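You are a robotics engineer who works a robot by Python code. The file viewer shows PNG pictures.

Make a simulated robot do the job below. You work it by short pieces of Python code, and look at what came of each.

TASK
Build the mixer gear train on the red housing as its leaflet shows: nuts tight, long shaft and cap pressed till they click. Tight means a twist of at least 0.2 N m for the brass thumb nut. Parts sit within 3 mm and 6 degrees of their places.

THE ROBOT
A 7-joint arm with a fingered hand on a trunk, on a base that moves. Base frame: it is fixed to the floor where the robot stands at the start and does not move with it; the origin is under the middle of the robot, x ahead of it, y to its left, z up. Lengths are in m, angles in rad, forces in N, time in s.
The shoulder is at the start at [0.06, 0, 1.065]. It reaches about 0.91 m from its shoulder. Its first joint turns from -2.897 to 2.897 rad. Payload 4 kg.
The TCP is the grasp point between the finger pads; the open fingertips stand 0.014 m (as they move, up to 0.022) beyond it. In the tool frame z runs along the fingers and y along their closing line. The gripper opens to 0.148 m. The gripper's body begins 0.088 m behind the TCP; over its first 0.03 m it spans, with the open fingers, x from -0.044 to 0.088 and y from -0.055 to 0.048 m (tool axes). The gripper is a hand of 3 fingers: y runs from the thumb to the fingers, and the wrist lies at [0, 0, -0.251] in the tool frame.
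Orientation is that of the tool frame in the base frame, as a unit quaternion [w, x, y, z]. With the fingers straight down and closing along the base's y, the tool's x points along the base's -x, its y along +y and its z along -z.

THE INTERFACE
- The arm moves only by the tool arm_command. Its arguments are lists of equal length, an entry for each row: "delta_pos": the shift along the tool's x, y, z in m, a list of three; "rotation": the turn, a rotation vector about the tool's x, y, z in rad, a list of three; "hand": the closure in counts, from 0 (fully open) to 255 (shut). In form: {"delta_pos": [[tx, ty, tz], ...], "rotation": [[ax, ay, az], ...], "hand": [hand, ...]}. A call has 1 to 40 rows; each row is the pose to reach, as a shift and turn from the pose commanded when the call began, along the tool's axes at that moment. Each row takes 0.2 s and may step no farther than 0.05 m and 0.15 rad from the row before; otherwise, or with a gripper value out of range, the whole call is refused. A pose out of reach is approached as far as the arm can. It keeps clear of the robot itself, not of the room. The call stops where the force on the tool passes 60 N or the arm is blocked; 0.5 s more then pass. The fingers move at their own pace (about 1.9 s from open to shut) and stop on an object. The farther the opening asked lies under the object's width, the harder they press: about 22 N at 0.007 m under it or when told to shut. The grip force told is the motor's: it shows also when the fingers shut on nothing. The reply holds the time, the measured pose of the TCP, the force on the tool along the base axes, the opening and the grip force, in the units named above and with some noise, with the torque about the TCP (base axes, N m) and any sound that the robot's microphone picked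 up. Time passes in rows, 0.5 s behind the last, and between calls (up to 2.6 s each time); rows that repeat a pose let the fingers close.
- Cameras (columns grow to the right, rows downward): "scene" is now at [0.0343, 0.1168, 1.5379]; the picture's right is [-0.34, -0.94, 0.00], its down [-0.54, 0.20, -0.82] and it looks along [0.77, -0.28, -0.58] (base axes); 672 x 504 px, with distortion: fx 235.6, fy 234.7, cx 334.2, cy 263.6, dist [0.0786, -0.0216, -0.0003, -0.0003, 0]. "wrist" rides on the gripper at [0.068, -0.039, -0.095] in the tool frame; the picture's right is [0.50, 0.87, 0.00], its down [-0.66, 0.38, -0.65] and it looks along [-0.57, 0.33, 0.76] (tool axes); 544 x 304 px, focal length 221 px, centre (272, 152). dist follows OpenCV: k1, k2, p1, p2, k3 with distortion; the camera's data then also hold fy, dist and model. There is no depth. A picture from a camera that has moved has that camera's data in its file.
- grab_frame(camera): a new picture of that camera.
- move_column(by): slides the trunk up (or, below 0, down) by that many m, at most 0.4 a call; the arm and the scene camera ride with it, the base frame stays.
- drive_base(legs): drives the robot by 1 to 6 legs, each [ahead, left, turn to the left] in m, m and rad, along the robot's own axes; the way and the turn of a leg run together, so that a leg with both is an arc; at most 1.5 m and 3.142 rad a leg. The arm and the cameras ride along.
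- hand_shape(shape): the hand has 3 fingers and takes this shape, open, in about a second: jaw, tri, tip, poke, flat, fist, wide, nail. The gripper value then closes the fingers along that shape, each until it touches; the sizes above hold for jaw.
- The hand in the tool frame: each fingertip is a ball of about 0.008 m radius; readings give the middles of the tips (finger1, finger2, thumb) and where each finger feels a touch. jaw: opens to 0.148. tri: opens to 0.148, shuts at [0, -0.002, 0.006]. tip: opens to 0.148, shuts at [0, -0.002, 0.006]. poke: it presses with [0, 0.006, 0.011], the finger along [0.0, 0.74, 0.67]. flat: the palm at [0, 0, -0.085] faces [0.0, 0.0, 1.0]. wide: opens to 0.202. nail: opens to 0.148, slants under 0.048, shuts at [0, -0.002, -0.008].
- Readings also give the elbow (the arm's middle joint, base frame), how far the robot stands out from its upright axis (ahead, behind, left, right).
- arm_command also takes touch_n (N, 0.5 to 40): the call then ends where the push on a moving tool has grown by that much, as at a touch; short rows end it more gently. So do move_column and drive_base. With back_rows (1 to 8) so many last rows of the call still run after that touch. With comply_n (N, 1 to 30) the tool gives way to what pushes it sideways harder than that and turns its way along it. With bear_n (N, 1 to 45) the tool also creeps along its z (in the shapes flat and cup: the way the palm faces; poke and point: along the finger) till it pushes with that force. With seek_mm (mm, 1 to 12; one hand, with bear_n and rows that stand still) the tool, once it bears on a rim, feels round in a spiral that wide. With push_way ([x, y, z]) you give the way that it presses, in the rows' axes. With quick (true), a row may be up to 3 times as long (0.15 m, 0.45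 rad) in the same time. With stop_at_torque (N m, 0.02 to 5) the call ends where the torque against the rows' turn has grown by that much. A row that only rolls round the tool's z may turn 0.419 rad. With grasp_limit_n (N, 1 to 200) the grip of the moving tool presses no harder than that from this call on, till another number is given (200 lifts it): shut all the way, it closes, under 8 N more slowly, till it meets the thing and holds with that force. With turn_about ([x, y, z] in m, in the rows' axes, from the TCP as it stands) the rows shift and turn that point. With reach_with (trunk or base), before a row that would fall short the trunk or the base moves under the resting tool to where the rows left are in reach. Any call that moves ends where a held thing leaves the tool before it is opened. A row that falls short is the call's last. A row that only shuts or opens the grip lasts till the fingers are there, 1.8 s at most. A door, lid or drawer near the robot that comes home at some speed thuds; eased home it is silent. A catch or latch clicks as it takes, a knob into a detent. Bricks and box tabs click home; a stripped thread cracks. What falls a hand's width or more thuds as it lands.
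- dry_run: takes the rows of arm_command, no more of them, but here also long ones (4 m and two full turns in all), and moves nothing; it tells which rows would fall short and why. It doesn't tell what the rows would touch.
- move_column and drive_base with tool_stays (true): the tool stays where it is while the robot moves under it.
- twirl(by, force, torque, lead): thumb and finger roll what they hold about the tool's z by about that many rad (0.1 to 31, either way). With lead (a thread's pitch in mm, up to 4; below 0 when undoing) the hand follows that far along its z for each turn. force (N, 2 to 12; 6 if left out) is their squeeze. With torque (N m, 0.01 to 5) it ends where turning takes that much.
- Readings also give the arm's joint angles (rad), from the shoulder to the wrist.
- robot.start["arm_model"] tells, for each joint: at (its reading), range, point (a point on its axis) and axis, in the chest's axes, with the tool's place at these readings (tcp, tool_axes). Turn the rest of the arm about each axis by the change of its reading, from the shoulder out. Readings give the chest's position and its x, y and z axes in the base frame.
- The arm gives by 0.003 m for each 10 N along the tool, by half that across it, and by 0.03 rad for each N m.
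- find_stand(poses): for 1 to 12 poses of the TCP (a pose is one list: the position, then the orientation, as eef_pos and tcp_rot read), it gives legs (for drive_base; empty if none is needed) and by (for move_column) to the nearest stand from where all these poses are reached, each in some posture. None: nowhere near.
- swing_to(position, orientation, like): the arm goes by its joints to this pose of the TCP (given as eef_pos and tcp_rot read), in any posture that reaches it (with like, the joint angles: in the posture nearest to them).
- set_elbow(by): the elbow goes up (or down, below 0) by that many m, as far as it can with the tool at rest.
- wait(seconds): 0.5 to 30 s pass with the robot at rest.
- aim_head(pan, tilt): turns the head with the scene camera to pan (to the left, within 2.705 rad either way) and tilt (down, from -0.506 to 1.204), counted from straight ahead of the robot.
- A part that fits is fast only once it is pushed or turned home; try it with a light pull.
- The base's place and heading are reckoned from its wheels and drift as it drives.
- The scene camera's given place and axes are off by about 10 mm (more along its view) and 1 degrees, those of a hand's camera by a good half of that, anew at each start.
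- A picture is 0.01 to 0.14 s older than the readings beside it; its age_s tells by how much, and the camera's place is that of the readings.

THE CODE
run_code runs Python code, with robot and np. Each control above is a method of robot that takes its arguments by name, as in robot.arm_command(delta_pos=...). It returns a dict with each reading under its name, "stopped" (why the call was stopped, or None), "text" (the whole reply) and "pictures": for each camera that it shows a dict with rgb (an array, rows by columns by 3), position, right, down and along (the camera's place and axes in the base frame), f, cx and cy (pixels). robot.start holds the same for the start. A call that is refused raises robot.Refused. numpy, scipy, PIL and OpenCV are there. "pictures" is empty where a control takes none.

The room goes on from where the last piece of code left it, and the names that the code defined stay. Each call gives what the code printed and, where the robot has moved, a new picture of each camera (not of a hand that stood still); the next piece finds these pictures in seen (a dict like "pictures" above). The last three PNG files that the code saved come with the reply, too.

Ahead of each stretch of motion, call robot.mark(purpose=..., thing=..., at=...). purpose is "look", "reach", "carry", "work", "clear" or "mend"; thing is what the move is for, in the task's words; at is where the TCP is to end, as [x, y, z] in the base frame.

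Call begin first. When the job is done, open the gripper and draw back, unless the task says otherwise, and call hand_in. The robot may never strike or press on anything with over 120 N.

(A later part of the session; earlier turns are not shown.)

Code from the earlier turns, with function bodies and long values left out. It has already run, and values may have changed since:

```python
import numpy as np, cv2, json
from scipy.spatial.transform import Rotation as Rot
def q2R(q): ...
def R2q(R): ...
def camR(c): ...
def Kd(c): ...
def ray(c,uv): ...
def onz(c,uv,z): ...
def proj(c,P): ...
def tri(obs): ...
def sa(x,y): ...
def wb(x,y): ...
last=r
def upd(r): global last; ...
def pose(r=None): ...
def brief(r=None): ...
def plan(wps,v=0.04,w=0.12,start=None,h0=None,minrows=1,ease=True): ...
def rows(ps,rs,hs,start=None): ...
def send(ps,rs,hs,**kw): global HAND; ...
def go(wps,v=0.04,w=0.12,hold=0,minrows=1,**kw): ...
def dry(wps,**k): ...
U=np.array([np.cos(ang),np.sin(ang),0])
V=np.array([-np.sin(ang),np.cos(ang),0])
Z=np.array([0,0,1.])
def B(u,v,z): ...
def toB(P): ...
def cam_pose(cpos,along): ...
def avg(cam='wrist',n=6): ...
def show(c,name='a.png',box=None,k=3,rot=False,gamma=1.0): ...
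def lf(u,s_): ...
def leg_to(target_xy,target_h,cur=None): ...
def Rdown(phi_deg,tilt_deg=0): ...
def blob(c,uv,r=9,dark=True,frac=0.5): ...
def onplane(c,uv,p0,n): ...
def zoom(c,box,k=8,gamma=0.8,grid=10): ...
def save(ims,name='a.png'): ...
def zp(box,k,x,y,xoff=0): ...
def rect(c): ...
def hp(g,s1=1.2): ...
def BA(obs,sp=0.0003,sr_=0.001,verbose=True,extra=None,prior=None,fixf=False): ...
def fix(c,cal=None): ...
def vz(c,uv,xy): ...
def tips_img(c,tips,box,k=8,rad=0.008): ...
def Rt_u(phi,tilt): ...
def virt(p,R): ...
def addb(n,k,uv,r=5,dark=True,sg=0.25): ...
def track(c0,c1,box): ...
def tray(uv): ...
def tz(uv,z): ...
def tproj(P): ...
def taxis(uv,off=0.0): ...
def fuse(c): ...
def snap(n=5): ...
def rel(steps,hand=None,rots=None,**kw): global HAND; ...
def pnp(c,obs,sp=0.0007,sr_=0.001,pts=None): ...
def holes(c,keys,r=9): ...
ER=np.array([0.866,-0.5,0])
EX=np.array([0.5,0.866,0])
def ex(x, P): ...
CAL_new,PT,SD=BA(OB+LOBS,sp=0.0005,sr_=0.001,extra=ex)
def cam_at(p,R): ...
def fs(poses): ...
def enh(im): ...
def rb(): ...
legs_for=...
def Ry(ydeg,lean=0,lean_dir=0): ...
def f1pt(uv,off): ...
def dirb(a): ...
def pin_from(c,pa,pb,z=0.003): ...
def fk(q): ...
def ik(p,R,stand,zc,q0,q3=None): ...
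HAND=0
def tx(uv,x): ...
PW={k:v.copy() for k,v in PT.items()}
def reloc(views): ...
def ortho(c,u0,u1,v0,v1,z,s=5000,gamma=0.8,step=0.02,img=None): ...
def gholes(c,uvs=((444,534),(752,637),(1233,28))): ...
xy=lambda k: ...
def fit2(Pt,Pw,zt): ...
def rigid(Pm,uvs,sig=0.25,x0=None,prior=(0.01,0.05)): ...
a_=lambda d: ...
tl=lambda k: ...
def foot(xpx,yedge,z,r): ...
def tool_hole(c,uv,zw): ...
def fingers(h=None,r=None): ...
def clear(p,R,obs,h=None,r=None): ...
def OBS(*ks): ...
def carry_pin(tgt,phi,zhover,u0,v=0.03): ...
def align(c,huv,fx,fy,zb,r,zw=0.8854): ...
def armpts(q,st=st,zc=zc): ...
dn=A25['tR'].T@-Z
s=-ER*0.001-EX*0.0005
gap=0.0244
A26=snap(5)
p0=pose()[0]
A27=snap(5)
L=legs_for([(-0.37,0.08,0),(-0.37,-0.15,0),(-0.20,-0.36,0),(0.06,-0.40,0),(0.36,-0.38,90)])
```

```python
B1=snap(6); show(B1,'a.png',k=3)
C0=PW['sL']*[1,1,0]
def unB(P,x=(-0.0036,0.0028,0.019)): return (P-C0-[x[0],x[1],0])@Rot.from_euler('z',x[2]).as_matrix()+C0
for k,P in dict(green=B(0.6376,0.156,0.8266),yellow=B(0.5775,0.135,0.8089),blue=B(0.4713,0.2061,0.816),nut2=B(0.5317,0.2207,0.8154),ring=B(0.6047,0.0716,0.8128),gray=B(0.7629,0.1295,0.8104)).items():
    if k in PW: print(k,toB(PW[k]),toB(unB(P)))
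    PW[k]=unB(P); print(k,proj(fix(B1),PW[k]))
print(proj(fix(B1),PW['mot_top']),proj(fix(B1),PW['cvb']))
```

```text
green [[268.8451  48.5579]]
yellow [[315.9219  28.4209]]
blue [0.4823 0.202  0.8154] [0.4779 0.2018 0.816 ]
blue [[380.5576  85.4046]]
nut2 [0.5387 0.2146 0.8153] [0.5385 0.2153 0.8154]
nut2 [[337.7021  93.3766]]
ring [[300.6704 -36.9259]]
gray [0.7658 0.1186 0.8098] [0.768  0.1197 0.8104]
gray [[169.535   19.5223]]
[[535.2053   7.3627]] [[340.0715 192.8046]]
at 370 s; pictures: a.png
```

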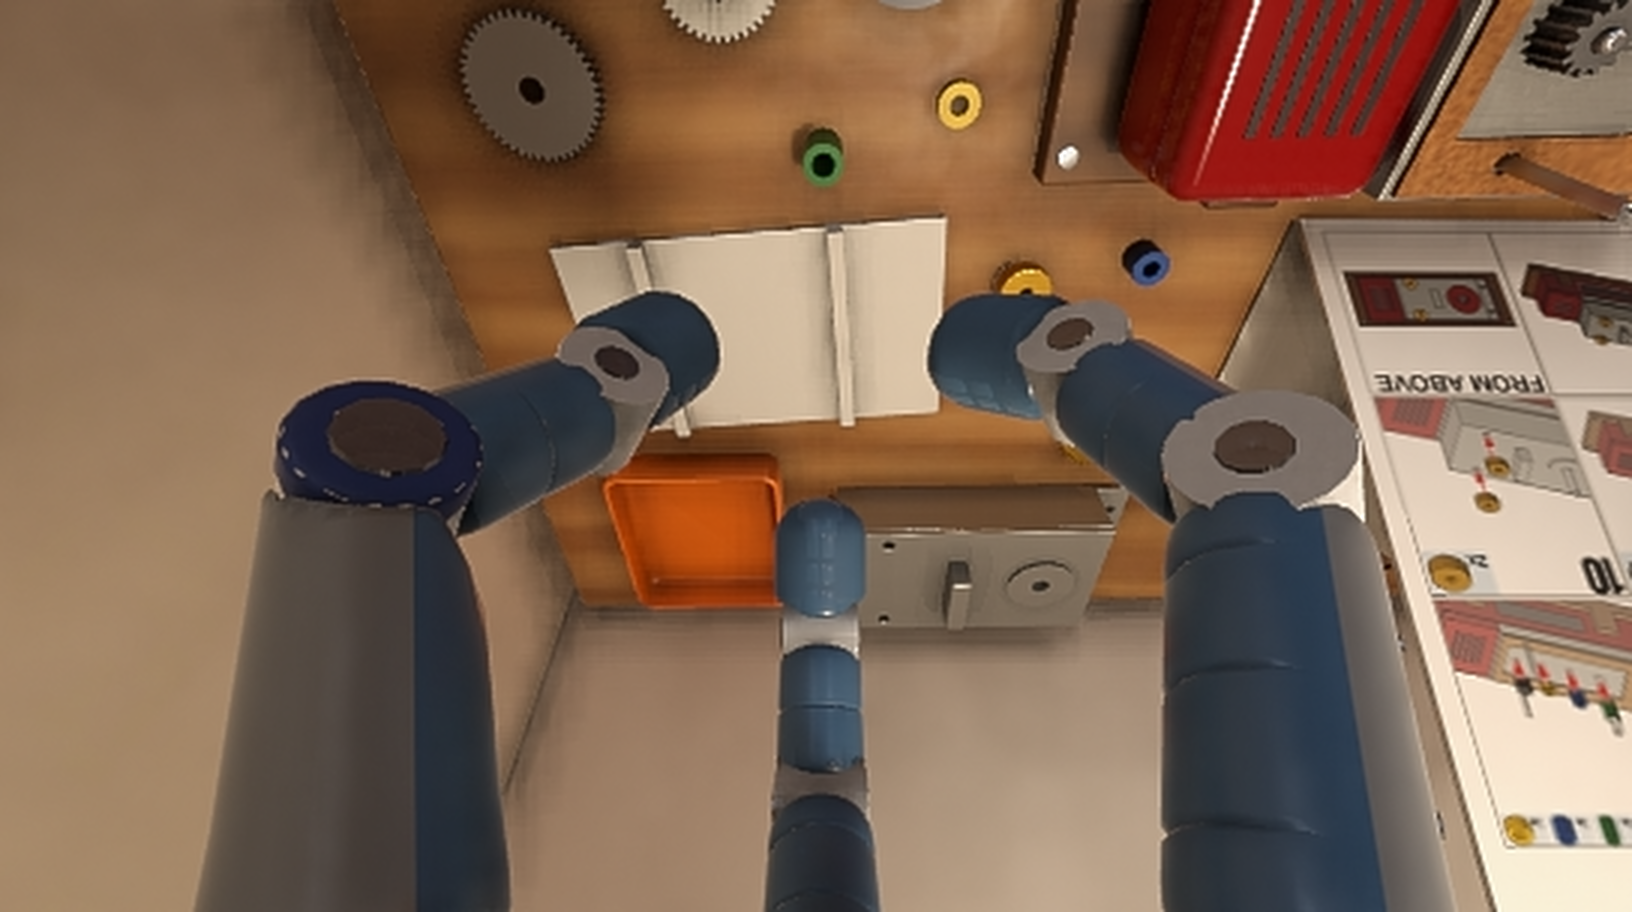

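```python
ob=[('green',blob(B1,wb(823,165),6)[0],0.3),('yellow',wb(959,105),0.4),('blue',blob(B1,wb(1151,269),4)[0],0.4),('gray',blob(B1,wb(531,90),7)[0],0.4),('mot_top',wb(1612,42),0.7),('cvb',blob(B1,wb(1041,585),5)[0],0.8)]
reloc([(B1,ob)])
for k in ['green','yellow','blue','sL','sM','sR','white','gray','brass','cvb']: print(k,toB(PT[k]))
HC=-ER*0.002+EX*0.0004   # where a held part's axis shows, in the camera's tool frame
Pg=PT['green']*[1,1,0]+Z*0.823
robot.mark(purpose='reach',thing='green spacer',at=Pg.tolist())
go([(Pg+Z*0.042,Rdown(90),180)],v=0.04)
B2=snap(5); save(zoom(B2,(235,70,315,150),10,0.7),'b.png'); print(proj(fix(B2),PT['green']))
```

```text
drift [-3.7137  4.3413 18.0658] views [[0.0, -0.0, 0.43, -0.07, 0.13, -0.02]] chi [-1.1, 2.5, 1.1, 0.5, 1.8, -1.3, -0.5, -1.6, -0.0, -0.4, -1.9, -0.5, 0.0, -0.0, 0.9, -0.1, 0.1, -0.0]
green [0.6369 0.157  0.8266]
yellow [0.5768 0.1361 0.8089]
blue [0.4706 0.2073 0.816 ]
sL [0.2992 0.094  0.8854]
sM [0.3382 0.0948 0.8854]
sR [0.3761 0.0958 0.8854]
white [0.6796 0.0857 0.8149]
gray [0.7622 0.1304 0.8104]
brass [0.4597 0.3182 0.8182]
cvb [0.4898 0.419  0.8474]
t 372.2 pos [0.9743, -0.4397, 0.862] F [0.0, 1.3, 0.6] T [-0.01, 0.03, 0.0] w 0.0433 gf 0.1 stop None
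   | joints allow a turn about the tool's z of: [5.411, -2.443]
[[275.8487 114.4023]]
at 372 s; pictures: scene, wrist, b.png
```

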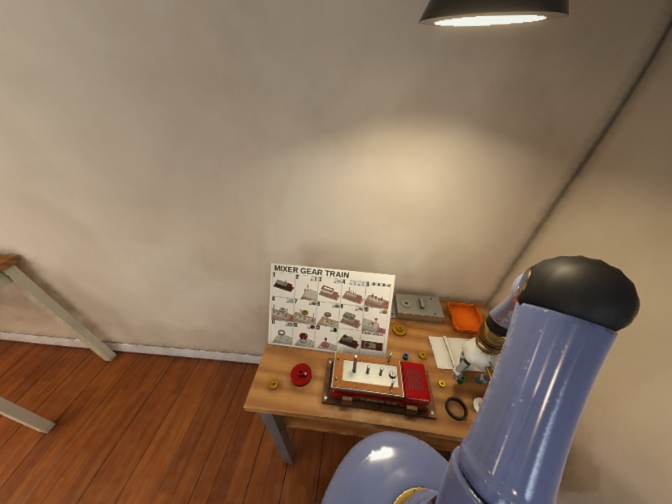

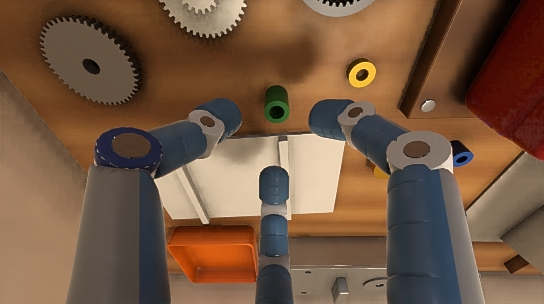

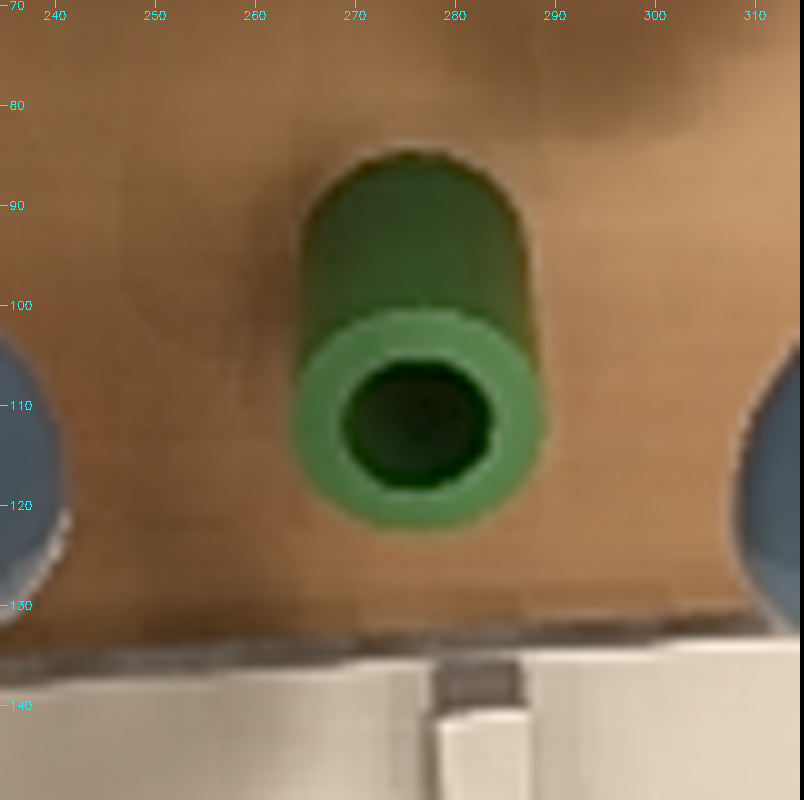

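```python
def cyl(c,top,wpx,yedge,ztab=0.8015):
    """a standing cylinder from its top's middle, width and the row of its foot's edge -> top (tool frame), radius, height"""
    dn=c['tR'].T@-Z
    def f(z):
        t=tool_hole(c,top,z); r=np.linalg.norm(tz((top[0]+wpx/2,top[1]),t[2])-tz((top[0]-wpx/2,top[1]),t[2]))/2
        return t,r,tproj(t+dn*(z-ztab)+ER*r)[0][1]-yedge
    from scipy.optimize import brentq
    z=brentq(lambda z:f(z)[2],ztab+0.001,ztab+0.05); t,r,_=f(z); print('top',t,'r',round(r,4),'ztop',round(z,4),'ER/EX',t@ER*1e3,t@EX*1e3); return t,r,z
t,r,zt=cyl(B2,(276.3,112.0),25.6,84.3); print('bore',15.3/25.6*2*r)
def pick(c,t,depth,h_open,lim=6,lift=0.04,thing='',to=None,close=(215,245,255)):
    dn=c['tR'].T@-Z
    s=t+dn*depth-[0,0,0.005]-HC; sx=s*[1,1,0]; sz=s-sx
    hs=list(np.linspace(HAND,h_open,5)[1:])+list(close)
    rel([sx*0.6+sz*0.25,sx+sz*0.6,sx+sz*0.87,s]+[s]*len(close),hand=hs,grasp_limit_n=lim)
    print(last['fingertips']); a=snap(4)
    if to is not None: robot.mark(purpose='carry',thing=thing,at=list(map(float,to)))
    rel([-dn*lift*k for k in (0.1,0.3,0.6,1)])
    b=snap(4);print(last['fingertips']); return a,b
B3,B4=pick(B2,t,0.009,196,thing='green spacer',to=PT['sL']+Z*0.021)
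save([zoom(c_,(240,95,310,180),10,0.7) for c_ in (B3,B4)],'a.png')
```

```text
top [0.0013 0.0007 0.036 ] r 0.0088 ztop 0.8266 ER/EX 0.7437269097498135 1.2730511026449973
bore 0.010504680422417012
t 374.7 pos [0.9703, -0.4405, 0.8236] F [-0.2, 0.0, 0.0] T [0.05, -0.01, 0.02] w 0.0165 gf 4.6 stop None
   | mean force: [0.09, -0.13, 0.24]
   | touch: [[0.0064, 0.004, 0.0056], [-0.0093, 0.0043, 0.0068], [-0.001, -0.0086, 0.0046]]
   | joints allow a turn about the tool's z of: [5.411, -2.443]
[[0.013, 0.007, 0.0053], [-0.0132, 0.0088, 0.0061], [0.0001, -0.0153, 0.0048]]
t 375.9 pos [0.9716, -0.4404, 0.8634] F [-0.4, 0.3, -0.7] T [0.01, -0.02, 0.02] w 0.0148 gf 3.9 stop None
   | touch: [[0.0074, 0.0045, 0.0061], [-0.0096, 0.0053, 0.0059], [-0.001, -0.0086, 0.0062]]
   | joints allow a turn about the tool's z of: [5.411, -2.443]
[[0.0125, 0.0072, 0.0059], [-0.013, 0.0068, 0.0063], [0.0001, -0.015, 0.0061]]
at 376 s; pictures: scene, wrist, a.png
```

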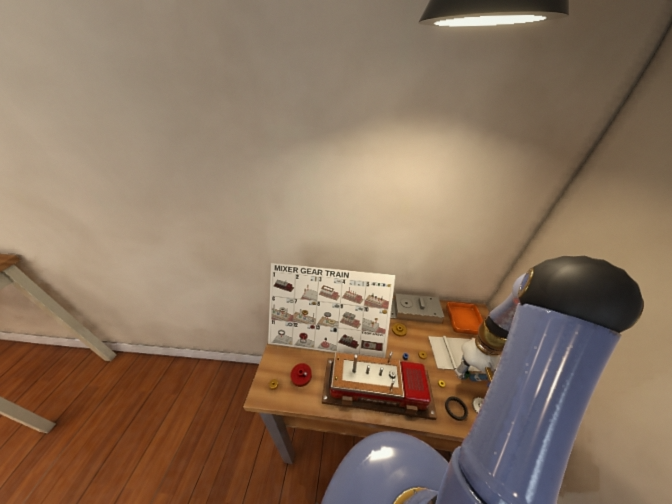

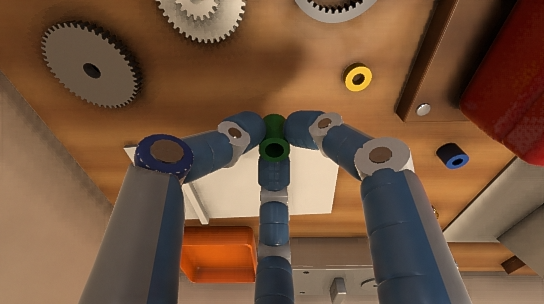

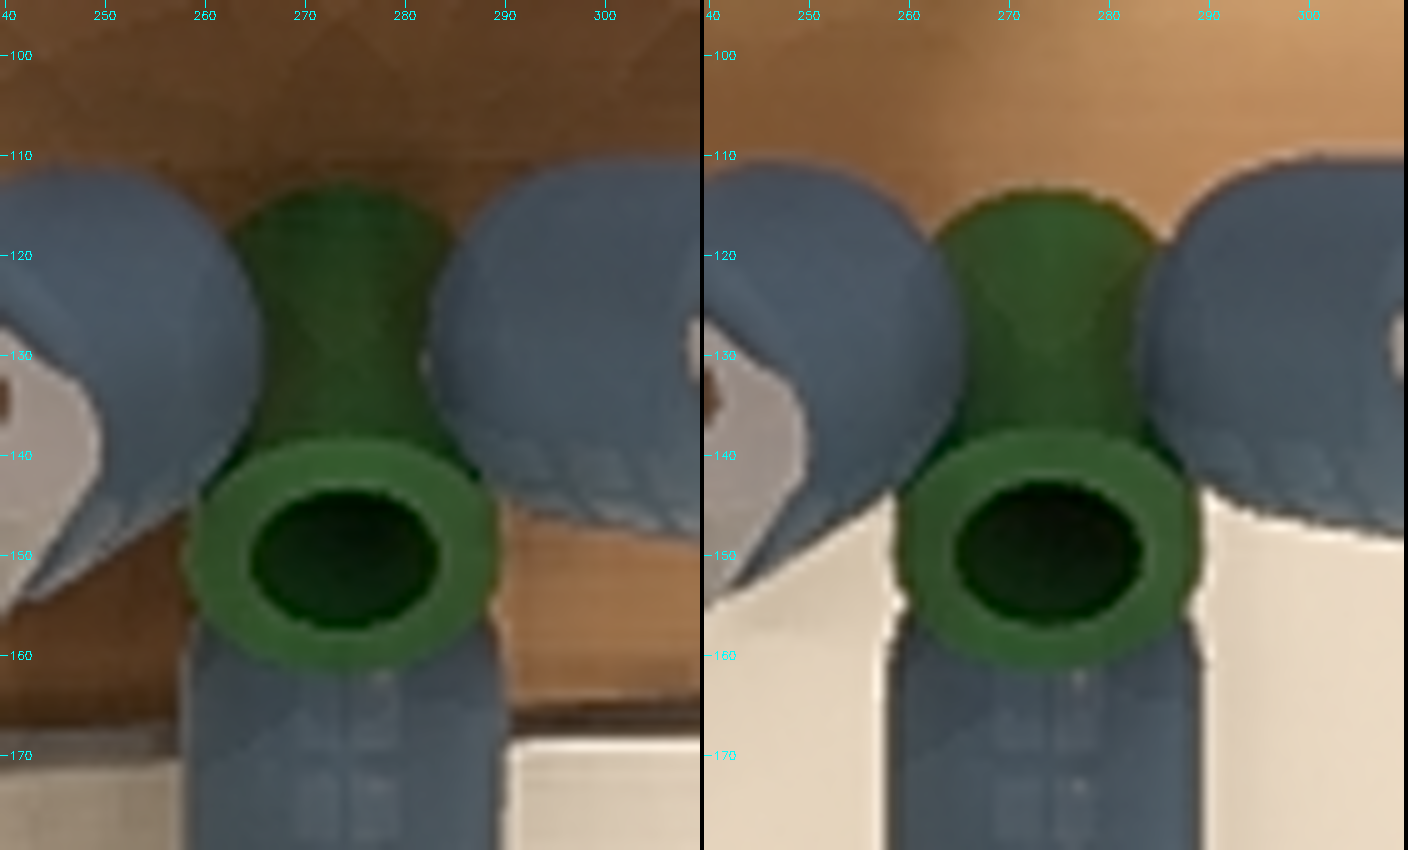

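```python
def ee(P): return 'ER %.2f EX %.2f z %.2f'%(P@ER*1e3,P@EX*1e3,P[2]*1e3)
for z in (-0.004,-0.003,-0.002): print(ee(tz((274.0,150.6),z)),'|',ee(foot(274,112.8,z+0.0251,0.0088)),'||',ee(tz((274.1,150.0),z)),'|',ee(foot(273.8,113.2,z+0.0251,0.0088)))
Ph=PT['sL']*[1,1,0]+Z*1.024
go([(B(0.625,0.152,0.93),Rdown(90),None),(B(0.52,0.13,1.01),Rdown(90),None),(Ph+U*0.06+Z*0.01,Rdown(90),None),(Ph,Rdown(90),None)],v=0.04)
B5=snap(6); save(zoom(B5,(240,40,310,170),8,0.7),'b.png');show(B5,'a.png',k=3);print(last['fingertips'],toB(pose()[0]))
```

```text
ER 0.19 EX -0.60 z -4.00 | ER 0.26 EX -0.55 z 21.10 || ER 0.63 EX -0.55 z -4.00 | ER -0.02 EX -0.67 z 21.10
ER -0.67 EX -0.58 z -3.00 | ER -0.34 EX -0.54 z 22.10 || ER -0.23 EX -0.53 z -3.00 | ER -0.63 EX -0.66 z 22.10
ER -1.53 EX -0.56 z -2.00 | ER -0.94 EX -0.52 z 23.10 || ER -1.09 EX -0.51 z -2.00 | ER -1.23 EX -0.64 z 23.10
t 378.7 pos [0.6415, -0.3521, 1.0246] F [0.9, 0.2, 0.1] T [0.04, 0.0, -0.01] w 0.0152 gf 4.0 stop None
   | touch: [[0.0074, 0.003, 0.0049], [-0.0092, 0.0029, 0.0058], [-0.0008, -0.009, 0.0046]]
   | joints allow a turn about the tool's z of: [3.665, -2.443]
[[0.0131, 0.0057, 0.005], [-0.0136, 0.0059, 0.0061], [-0.0006, -0.0151, 0.0056]] [0.2996 0.0928 1.0246]
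at 379 s; pictures: scene, wrist, b.png, a.png
```

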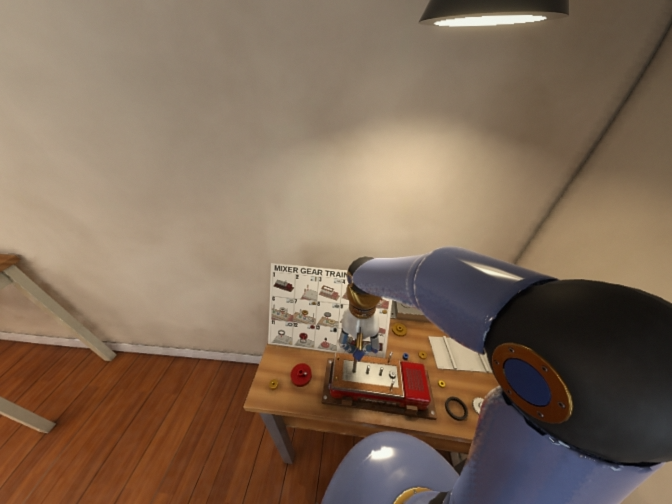

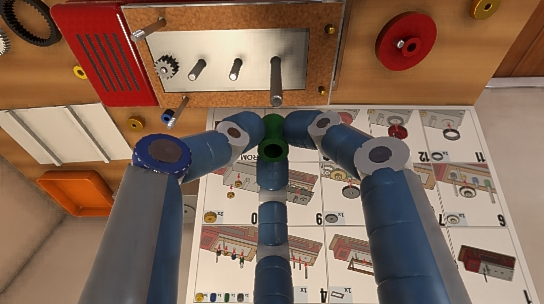

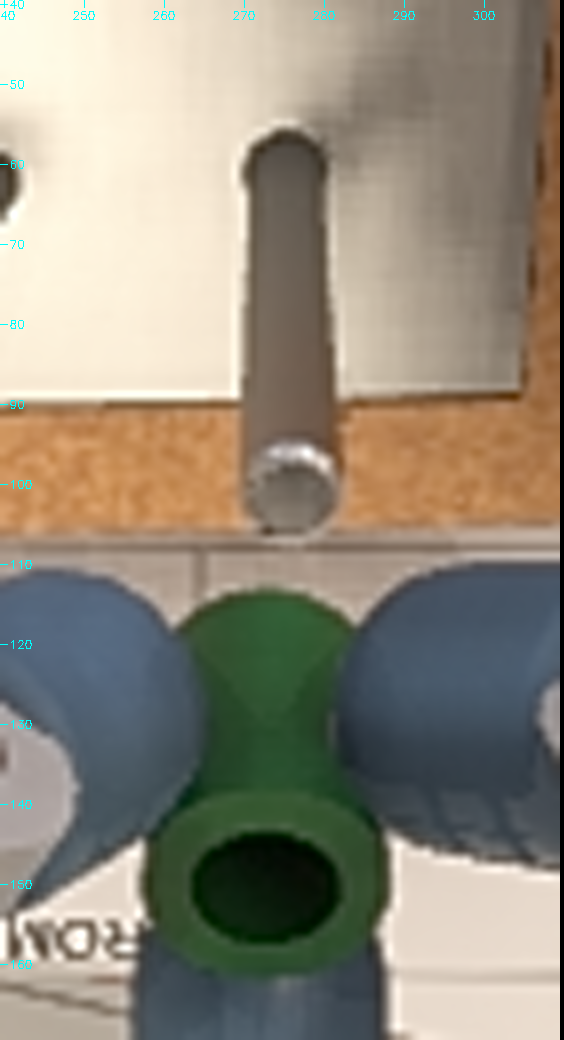

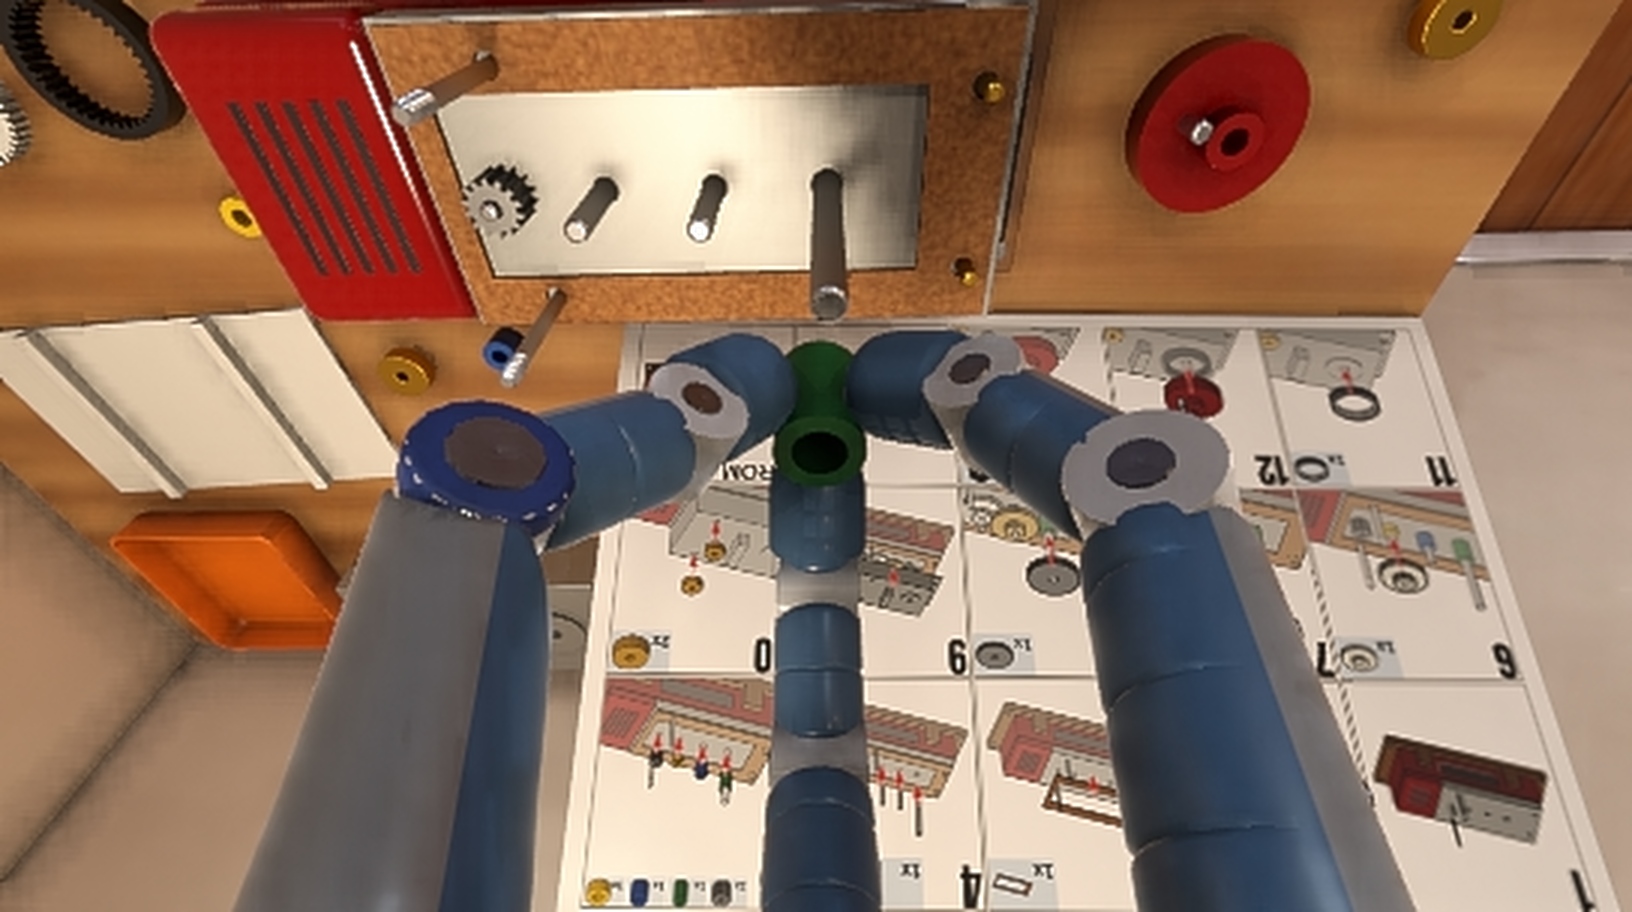

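```python
dn=B5['tR'].T@-Z;print(dn,toB(last['elbow']),last['joint angles'])
b=tool_hole(B5,(275.1,61.0),0.8854); print(ee(b),toB(onz(fix(B5),(275.1,61.0),0.8854)))
for z in (0.972,0.974,0.976,0.978):
    t=tool_hole(B5,(276.1,101.6),z); print(z,ee(t),'| axis',ee(b-dn*(b[2]-t[2])))
print(ee(tz((272.9,150.6),-0.003)),ee(foot(272.9,113.1,0.0221,0.0088)))
for k,q in [('M',(701,229)),('R',(576,229))]:
    o,v=ray(fix(B5),wb(*q)); P=PT['s'+k]; tt=((P-o)[:2]@v[:2])/(v[:2]@v[:2]); print(k,toB(o+v*tt),toB(P))
```

```text
[-0.0018  0.004   1.    ] [ 0.4244 -0.1492  1.4488] [-0.295, 0.117, 0.164, 2.138, -0.026, 0.894, -0.571]
ER 0.08 EX 1.63 z 139.18 [0.2983 0.092  0.8854]
0.972 ER -0.24 EX 1.40 z 52.58 | axis ER 0.39 EX 1.40 z 52.58
0.974 ER 0.83 EX 1.35 z 50.59 | axis ER 0.40 EX 1.40 z 50.59
0.976 ER 1.90 EX 1.30 z 48.59 | axis ER 0.41 EX 1.39 z 48.59
0.978 ER 2.97 EX 1.24 z 46.59 | axis ER 0.42 EX 1.39 z 46.60
ER -0.68 EX -1.19 z -3.00 ER -0.56 EX -1.21 z 22.10
M [0.3379 0.095  0.9181] [0.3382 0.0948 0.8854]
R [0.3768 0.0951 0.9186] [0.3761 0.0958 0.8854]
at 379 s; pictures: none, as the robot has not moved
```

```python
def thread(s,dn,gap,deep,tn=2.0):
    st=[s*0.7+dn*min(0.006,gap*0.3)]+[s+dn*d for d in np.linspace(0,gap-0.004,max(2,int(gap/0.007))+1)[2:]]
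    st+=[s+dn*(gap+d) for d in (-0.002,-0.0005,0.001,0.0025,0.0045) if d<deep]+[s+dn*(gap+d) for d in np.arange(0.007,deep-0.001,0.004)]+[s+dn*(gap+deep)]
    z0=pose()[0][2]; rel(st,touch_n=tn); print('went',z0-pose()[0][2],'past gap',z0-pose()[0][2]-gap,toB(pose()[0]))
thread(ER*0.00095+EX*0.0026,dn,0.0292,0.028)
B6=snap(4); save(zoom(B6,(240,60,310,180),8,0.7),'b.png')
```

```text
t 382.2 pos [0.6392, -0.3512, 0.9804] F [0.7, -1.0, -1.4] T [-0.03, 0.02, -0.01] w 0.0151 gf 6.4 stop stopped in row 14: the force on the tool changed by as much as was asked; the commanded pose now lies on the row's line, as far along as the tool got
   | touch: [[0.0063, 0.0034, 0.0052], [-0.009, 0.0026, 0.0044], [-0.0008, -0.0103, 0.0061]]
   | joints allow a turn about the tool's z of: [3.665, -3.491]
   | stopped in row 14: the force on the tool changed by as much as was asked; the commanded pose now lies on the row's line, as far along as the tool got
went 0.044199999999999906 past gap 0.014999999999999906 [0.2971 0.0927 0.9804]
at 382 s; pictures: scene, wrist, b.png
```

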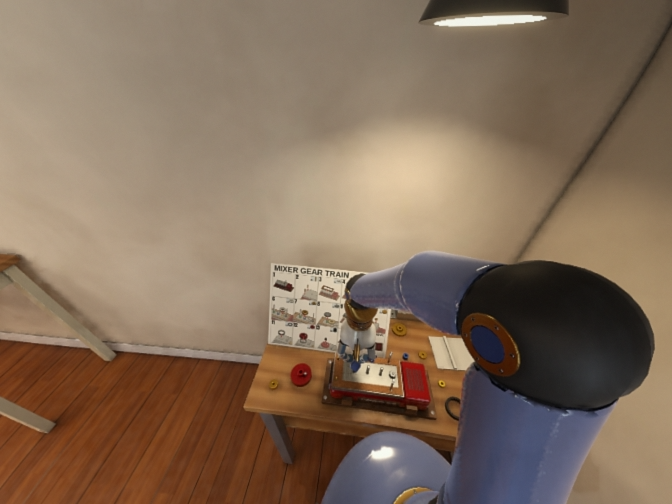

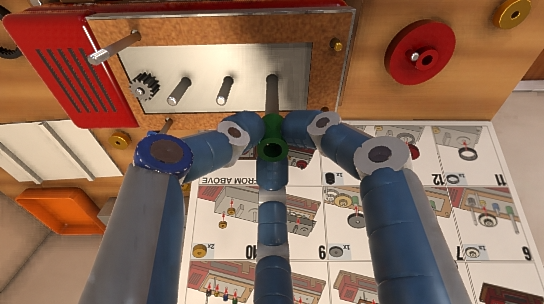

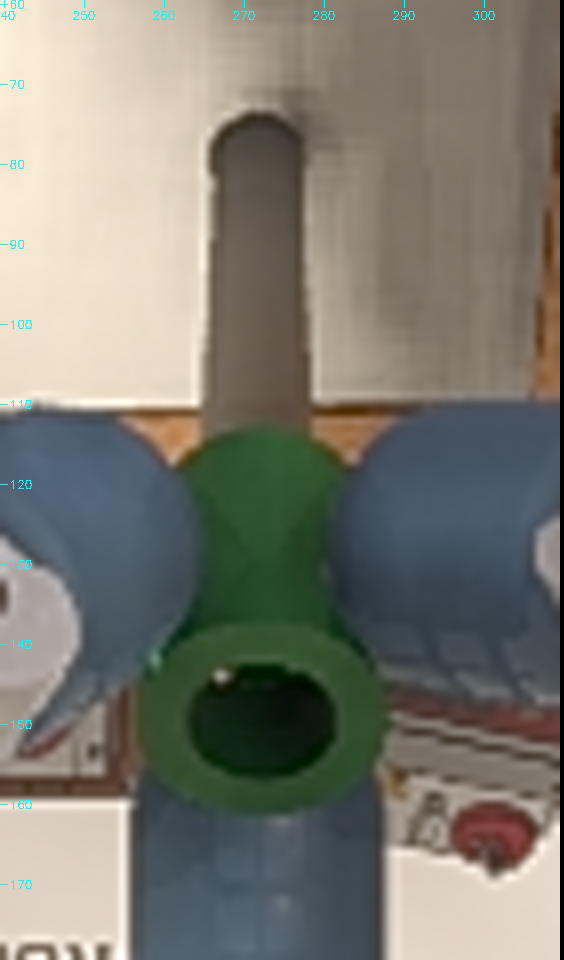

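```python
dn=B6['tR'].T@-Z
b=tool_hole(B6,(271.7,79.3),0.8854); print(ee(b),ee(b-dn*(b[2]-0.022)),ee(foot(272.2,112.6,0.0221,0.0088)),dn)
s=-EX*0.0005
D=b[2]-0.0221
rel([s+dn*d for d in np.r_[np.arange(0.005,D-0.004,0.005),D-0.003,D-0.001,D+0.001,D+0.003]],touch_n=4.5)
print(toB(pose()[0]))
B7=snap(4); save(zoom(B7,(240,80,310,240),6,0.7),'b.png')
```

```text
ER -0.98 EX -1.89 z 94.99 ER -0.77 EX -2.06 z 22.00 ER -0.21 EX -1.65 z 22.10 [-0.0014  0.0035  1.    ]
t 386.1 pos [0.6389, -0.3522, 0.9076] F [0.0, -0.4, 1.3] T [0.01, 0.0, -0.03] w 0.0151 gf 6.6 stop stopped in row 17: the force on the tool changed by as much as was asked; the commanded pose now lies on the row's line, as far along as the tool got
   | touch: [[0.0066, 0.0028, 0.0045], [-0.0087, 0.0027, 0.0049], [-0.0011, -0.0089, 0.0058]]
   | joints allow a turn about the tool's z of: [4.538, -3.491]
   | stopped in row 17: the force on the tool changed by as much as was asked; the commanded pose now lies on the row's line, as far along as the tool got
[0.2973 0.0916 0.9076]
at 386 s; pictures: scene, wrist, b.png
```

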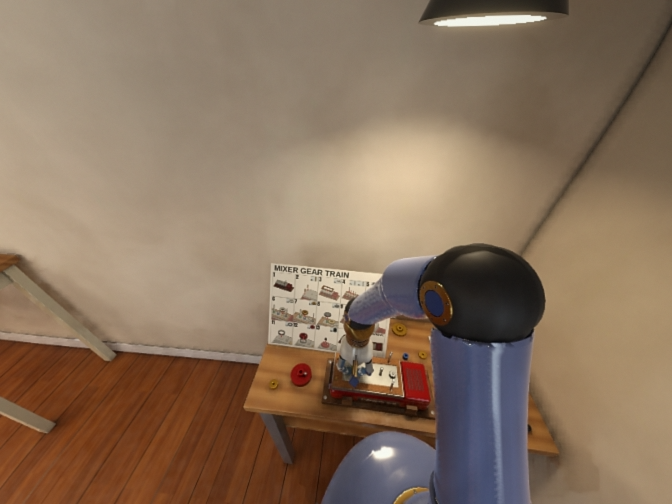

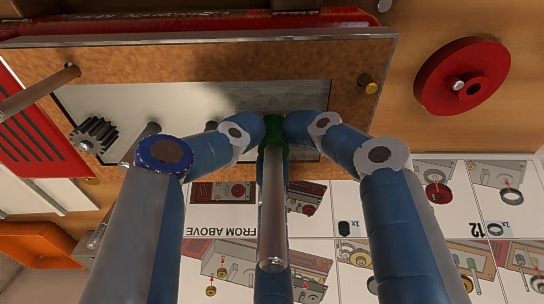

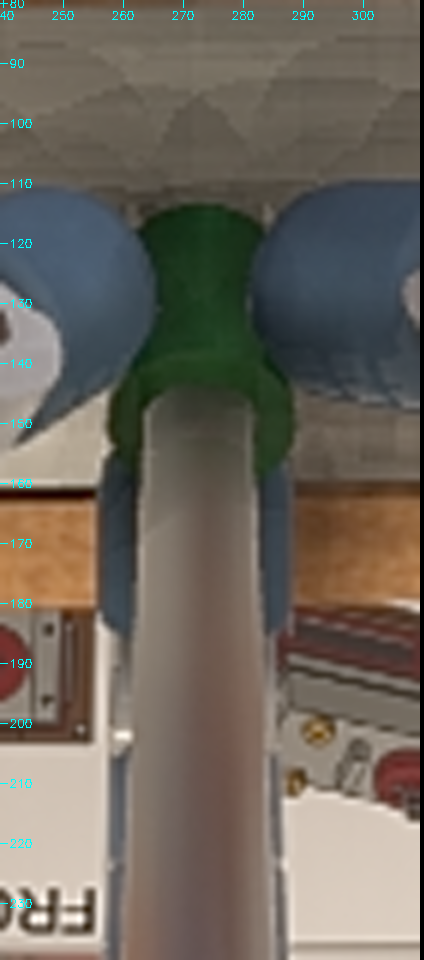

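```python
for a,b in [((418,272),(1343,113)),((322,273),(1254,137))]:
    pass
P,e=tri([(fix(B5),wb(322,274)),(fix(B1),wb(1252,137))]);print(toB(P),e)
P,e=tri([(fix(B5),wb(419,272)),(fix(B1),wb(1356,133))]);print(toB(P),e)
print(toB(onz(fix(B5),wb(330,318),P[2])),toB(onz(fix(B5),wb(470,316),P[2])))
for k,q in [('wheelhub',(1235,142)),('wheelpin',(1200,131)),('nut1',(1464,20))]:
    print(k,[toB(onz(fix(B5),wb(*q),z)) for z in (0.815,0.825,0.835)])
save([zoom(B6,(380,10,544,100),6,0.8)],'a.png');save([zoom(B7,(405,25,520,125),8,0.8)],'b.png')
```

```text
[0.4907 0.1275 0.8847] [0.0003, 0.0003]
[0.4543 0.1268 0.8829] [0.0, 0.0]
[0.498  0.1471 0.8829] [0.441  0.1456 0.8829]
wheelhub [array([0.1213, 0.0962, 0.815 ]), array([0.1272, 0.0935, 0.825 ]), array([0.1331, 0.0908, 0.835 ])]
wheelpin [array([0.1381, 0.0919, 0.815 ]), array([0.1435, 0.0893, 0.825 ]), array([0.1488, 0.0868, 0.835 ])]
nut1 [array([0.0513, 0.0513, 0.815 ]), array([0.0595, 0.05  , 0.825 ]), array([0.0677, 0.0488, 0.835 ])]
at 386 s; pictures: a.png, b.png
```

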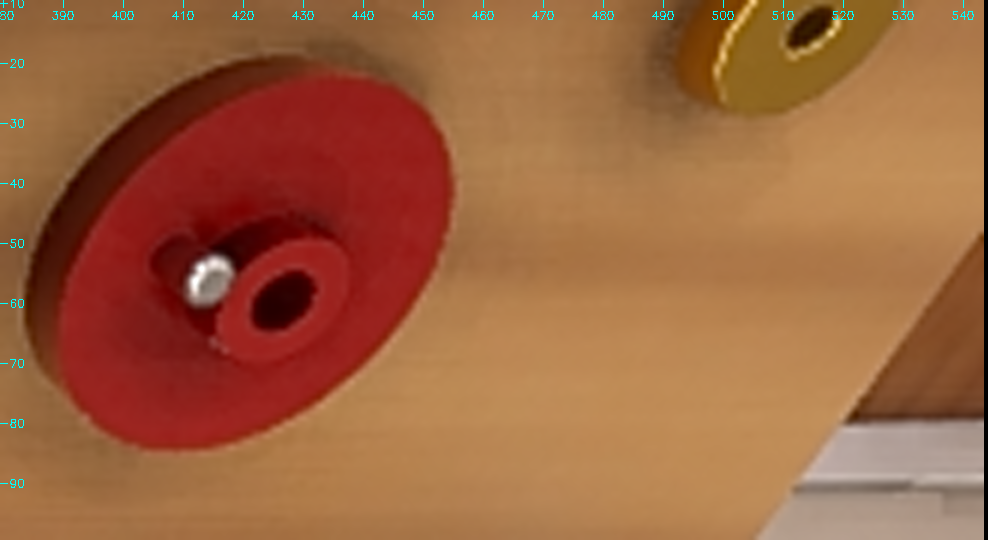

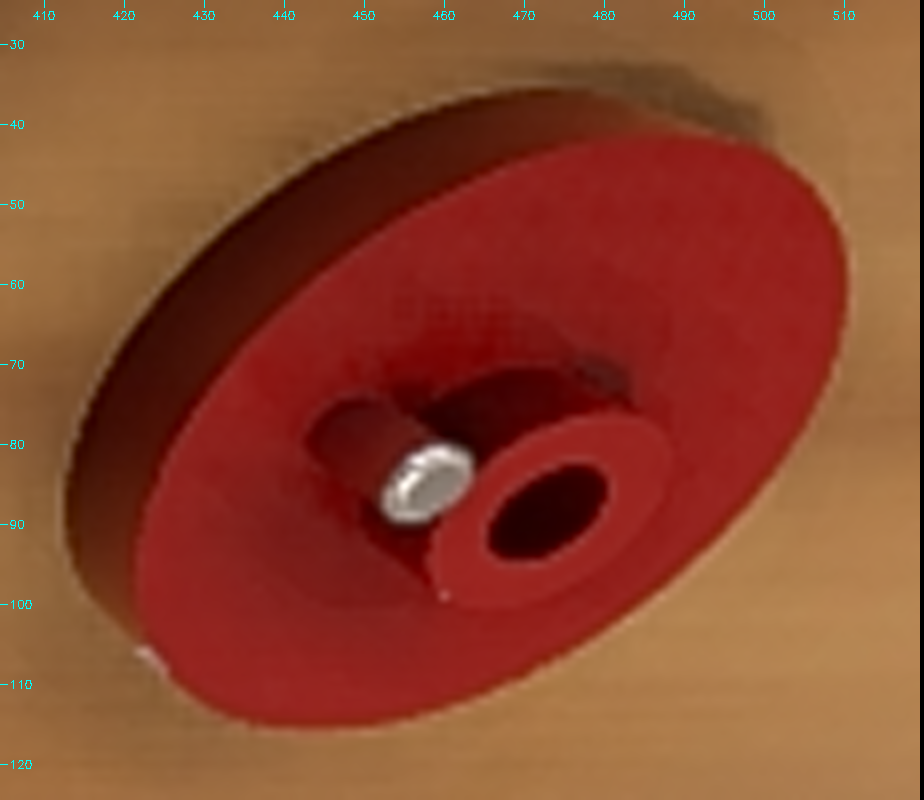

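```python
p0=pose()[0]
robot.mark(purpose='clear',thing='green spacer',at=(p0+Z*0.09).tolist())
rel([dn*0,dn*0,-dn*0.006],hand=[222,206,200])
Pg=PT['blue']*[1,1,0]+Z*0.817
robot.mark(purpose='reach',thing='blue spacer',at=Pg.tolist())
go([(p0+Z*0.05,Rdown(90),198),(p0+Z*0.095,Rdown(90),195),(B(0.38,0.14,1.015),Rdown(90),190),(Pg+Z*0.15-U*0.004-V*0.004,Rdown(90),188),(Pg+Z*0.036,Rdown(90),188)],v=0.04)
B8=snap(5); save(zoom(B8,(235,70,315,150),10,0.7),'b.png'); print(proj(fix(B8),PT['blue']))
```

```text
t 387.7 pos [0.6388, -0.3519, 0.9139] F [0.8, -0.2, 0.4] T [0.01, 0.01, 0.03] w 0.0332 gf 0.1 stop None
   | joints allow a turn about the tool's z of: [4.538, -3.491]
t 390.8 pos [0.8447, -0.3216, 0.8534] F [-0.1, 0.1, -0.2] T [0.03, 0.01, -0.02] w 0.0397 gf 0.0 stop None
   | joints allow a turn about the tool's z of: [5.061, -2.793]
[[275.1681 110.2932]]
at 391 s; pictures: scene, wrist, b.png
```

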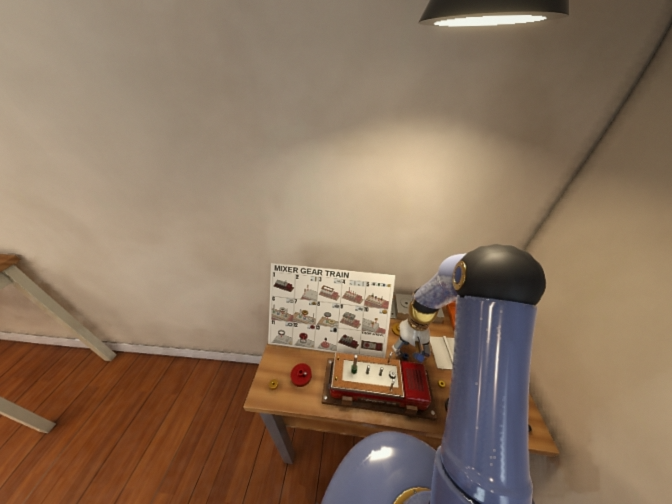

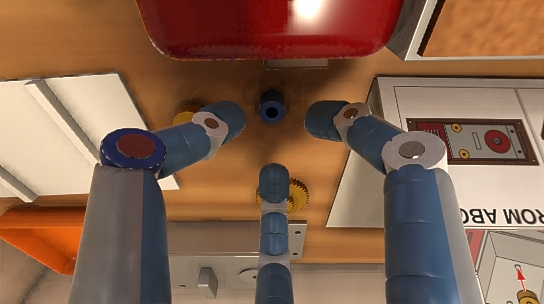

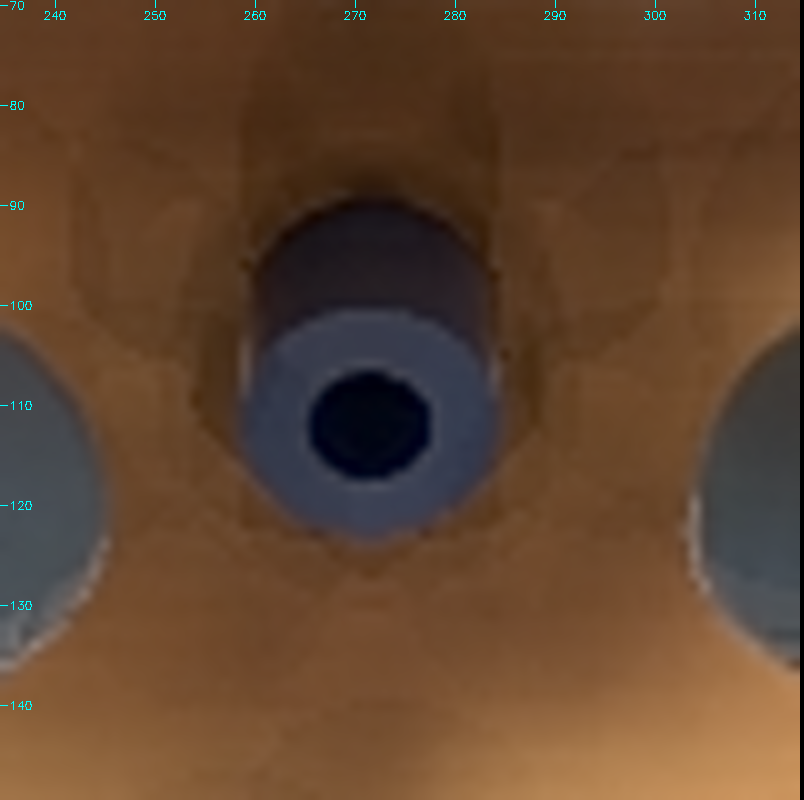

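```python
HC=-ER*0.001
t,r,zt=cyl(B8,(271.5,112.2),25.5,89.0); print('bore',12.4/25.5*2*r)
print([toB(onz(fix(B8),(300,67),z)) for z in (0.82,0.84,0.86)])
B9,B10=pick(B8,t,0.0055,200,thing='blue spacer',to=PT['sM']+Z*0.016)
save([zoom(c_,(240,95,310,180),10,0.6) for c_ in (B9,B10)],'a.png'); print(B9['tp'])
```

```text
top [-0.0001 -0.0023  0.0351] r 0.0087 ztop 0.8186 ER/EX 1.1067114525357626 -2.0250293064020726
bore 0.008460750947535687
[array([0.457 , 0.1758, 0.82  ]), array([0.4597, 0.1684, 0.84  ]), array([0.4624, 0.161 , 0.86  ])]
t 393.8 pos [0.8478, -0.323, 0.8176] F [-0.5, -0.5, -0.4] T [0.0, -0.01, 0.02] w 0.0125 gf 5.7 stop None
   | mean force: [0.13, 0.13, 0.13]
   | touch: [[0.0082, 0.0032, 0.0065], [-0.0081, 0.0048, 0.0059], [-0.0009, -0.0081, 0.0058]]
   | joints allow a turn about the tool's z of: [5.061, -2.793]
[[0.0137, 0.0083, 0.0049], [-0.0129, 0.0081, 0.0056], [0.0002, -0.0134, 0.0058]]
t 395.0 pos [0.8458, -0.323, 0.8568] F [-0.2, -1.0, 0.2] T [0.01, 0.04, 0.01] w 0.0125 gf 5.6 stop None
   | touch: [[0.0072, 0.0036, 0.0065], [-0.0068, 0.005, 0.0058], [0.0004, -0.0076, 0.0053]]
   | joints allow a turn about the tool's z of: [5.061, -2.793]
[[0.0137, 0.0083, 0.0049], [-0.0129, 0.0081, 0.0056], [0.0002, -0.0134, 0.0058]]
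[ 0.8476 -0.3228  0.8176]
at 395 s; pictures: scene, wrist, a.png
```

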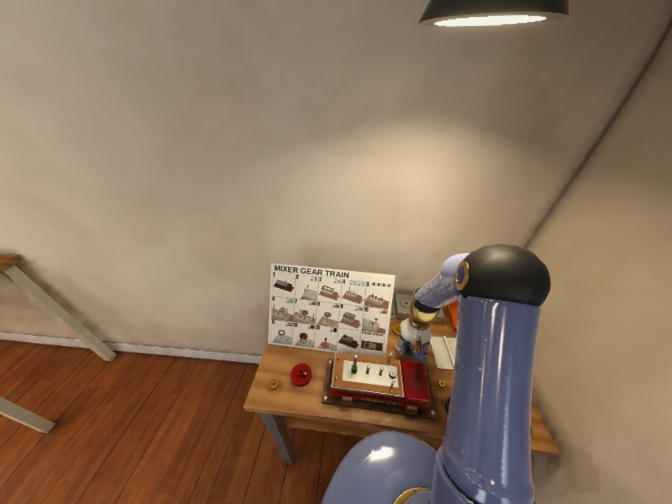

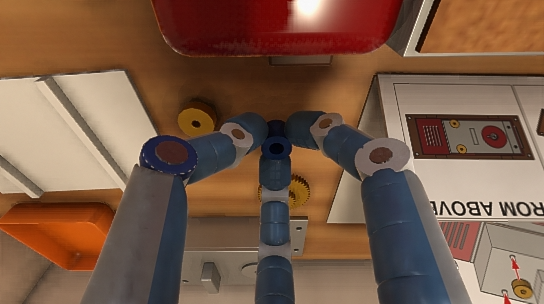

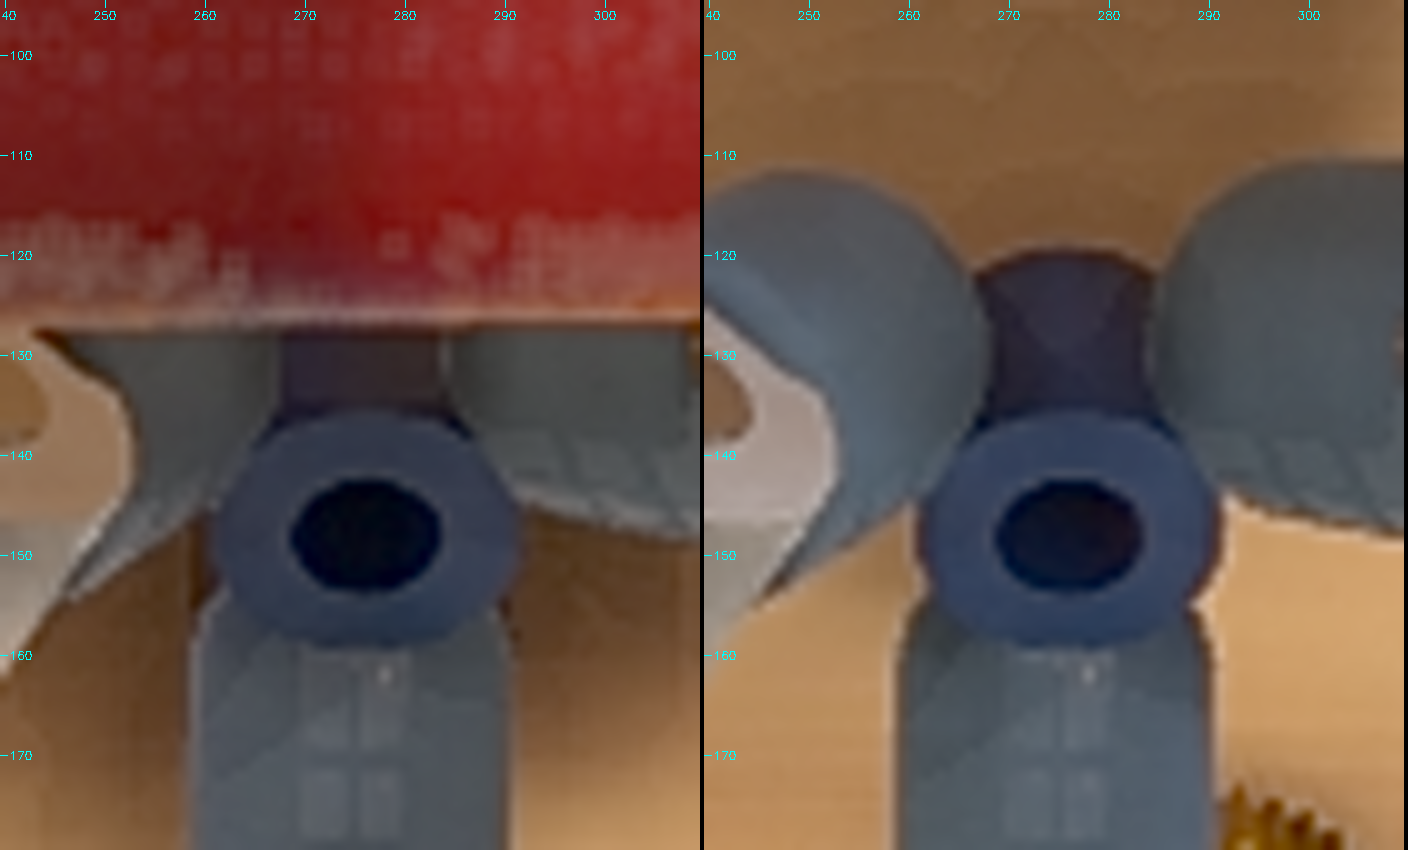

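```python
for z in (-0.002,-0.001,0): print(ee(tz((276.1,148.3),z)),'|',ee(foot(275.8,119.3,z+0.0171,0.0087)))
for k in ['sL','sM','sR','mot_top','studF_top','studB_top','dF','dB']: PT[k]=PT[k]-U*0.0009-V*0.0018
Ph=PT['sM']*[1,1,0]+Z*0.966
print(clear(PT['sM']*[1,1,0]+Z*0.902,Rdown(90),OBS('L','R','sF','sB'),r=0.022))
go([(B(0.468,0.2,0.93),Rdown(90),None),(B(0.43,0.155,0.99),Rdown(90),None),(Ph+U*0.012+Z*0.035,Rdown(90),None),(Ph,Rdown(90),None)],v=0.035)
B11=snap(6); save(zoom(B11,(240,60,310,170),9,0.7),'b.png');print(last['fingertips'],toB(pose()[0]))
```

```text
ER 0.17 EX 0.59 z -2.00 | ER -0.45 EX 0.48 z 15.10
ER -0.67 EX 0.62 z -1.00 | ER -1.09 EX 0.51 z 16.10
ER -1.51 EX 0.66 z 0.00 | ER -1.74 EX 0.54 z 17.10
{'L': 4.3, 'R': 6.2, 'sF': 11.3, 'sB': 50.5}
t 397.4 pos [0.6753, -0.3669, 0.9678] F [0.3, -0.2, 1.1] T [-0.02, 0.0, -0.02] w 0.0138 gf 6.3 stop None
   | touch: [[0.007, 0.0026, 0.007], [-0.0082, 0.0038, 0.0047], [0.0003, -0.0094, 0.0054]]
   | joints allow a turn about the tool's z of: [3.84, -3.316]
[[0.013, 0.0065, 0.0065], [-0.0125, 0.0069, 0.0059], [0.0004, -0.0145, 0.0058]] [0.3364 0.0939 0.9678]
at 397 s; pictures: scene, wrist, b.png
```

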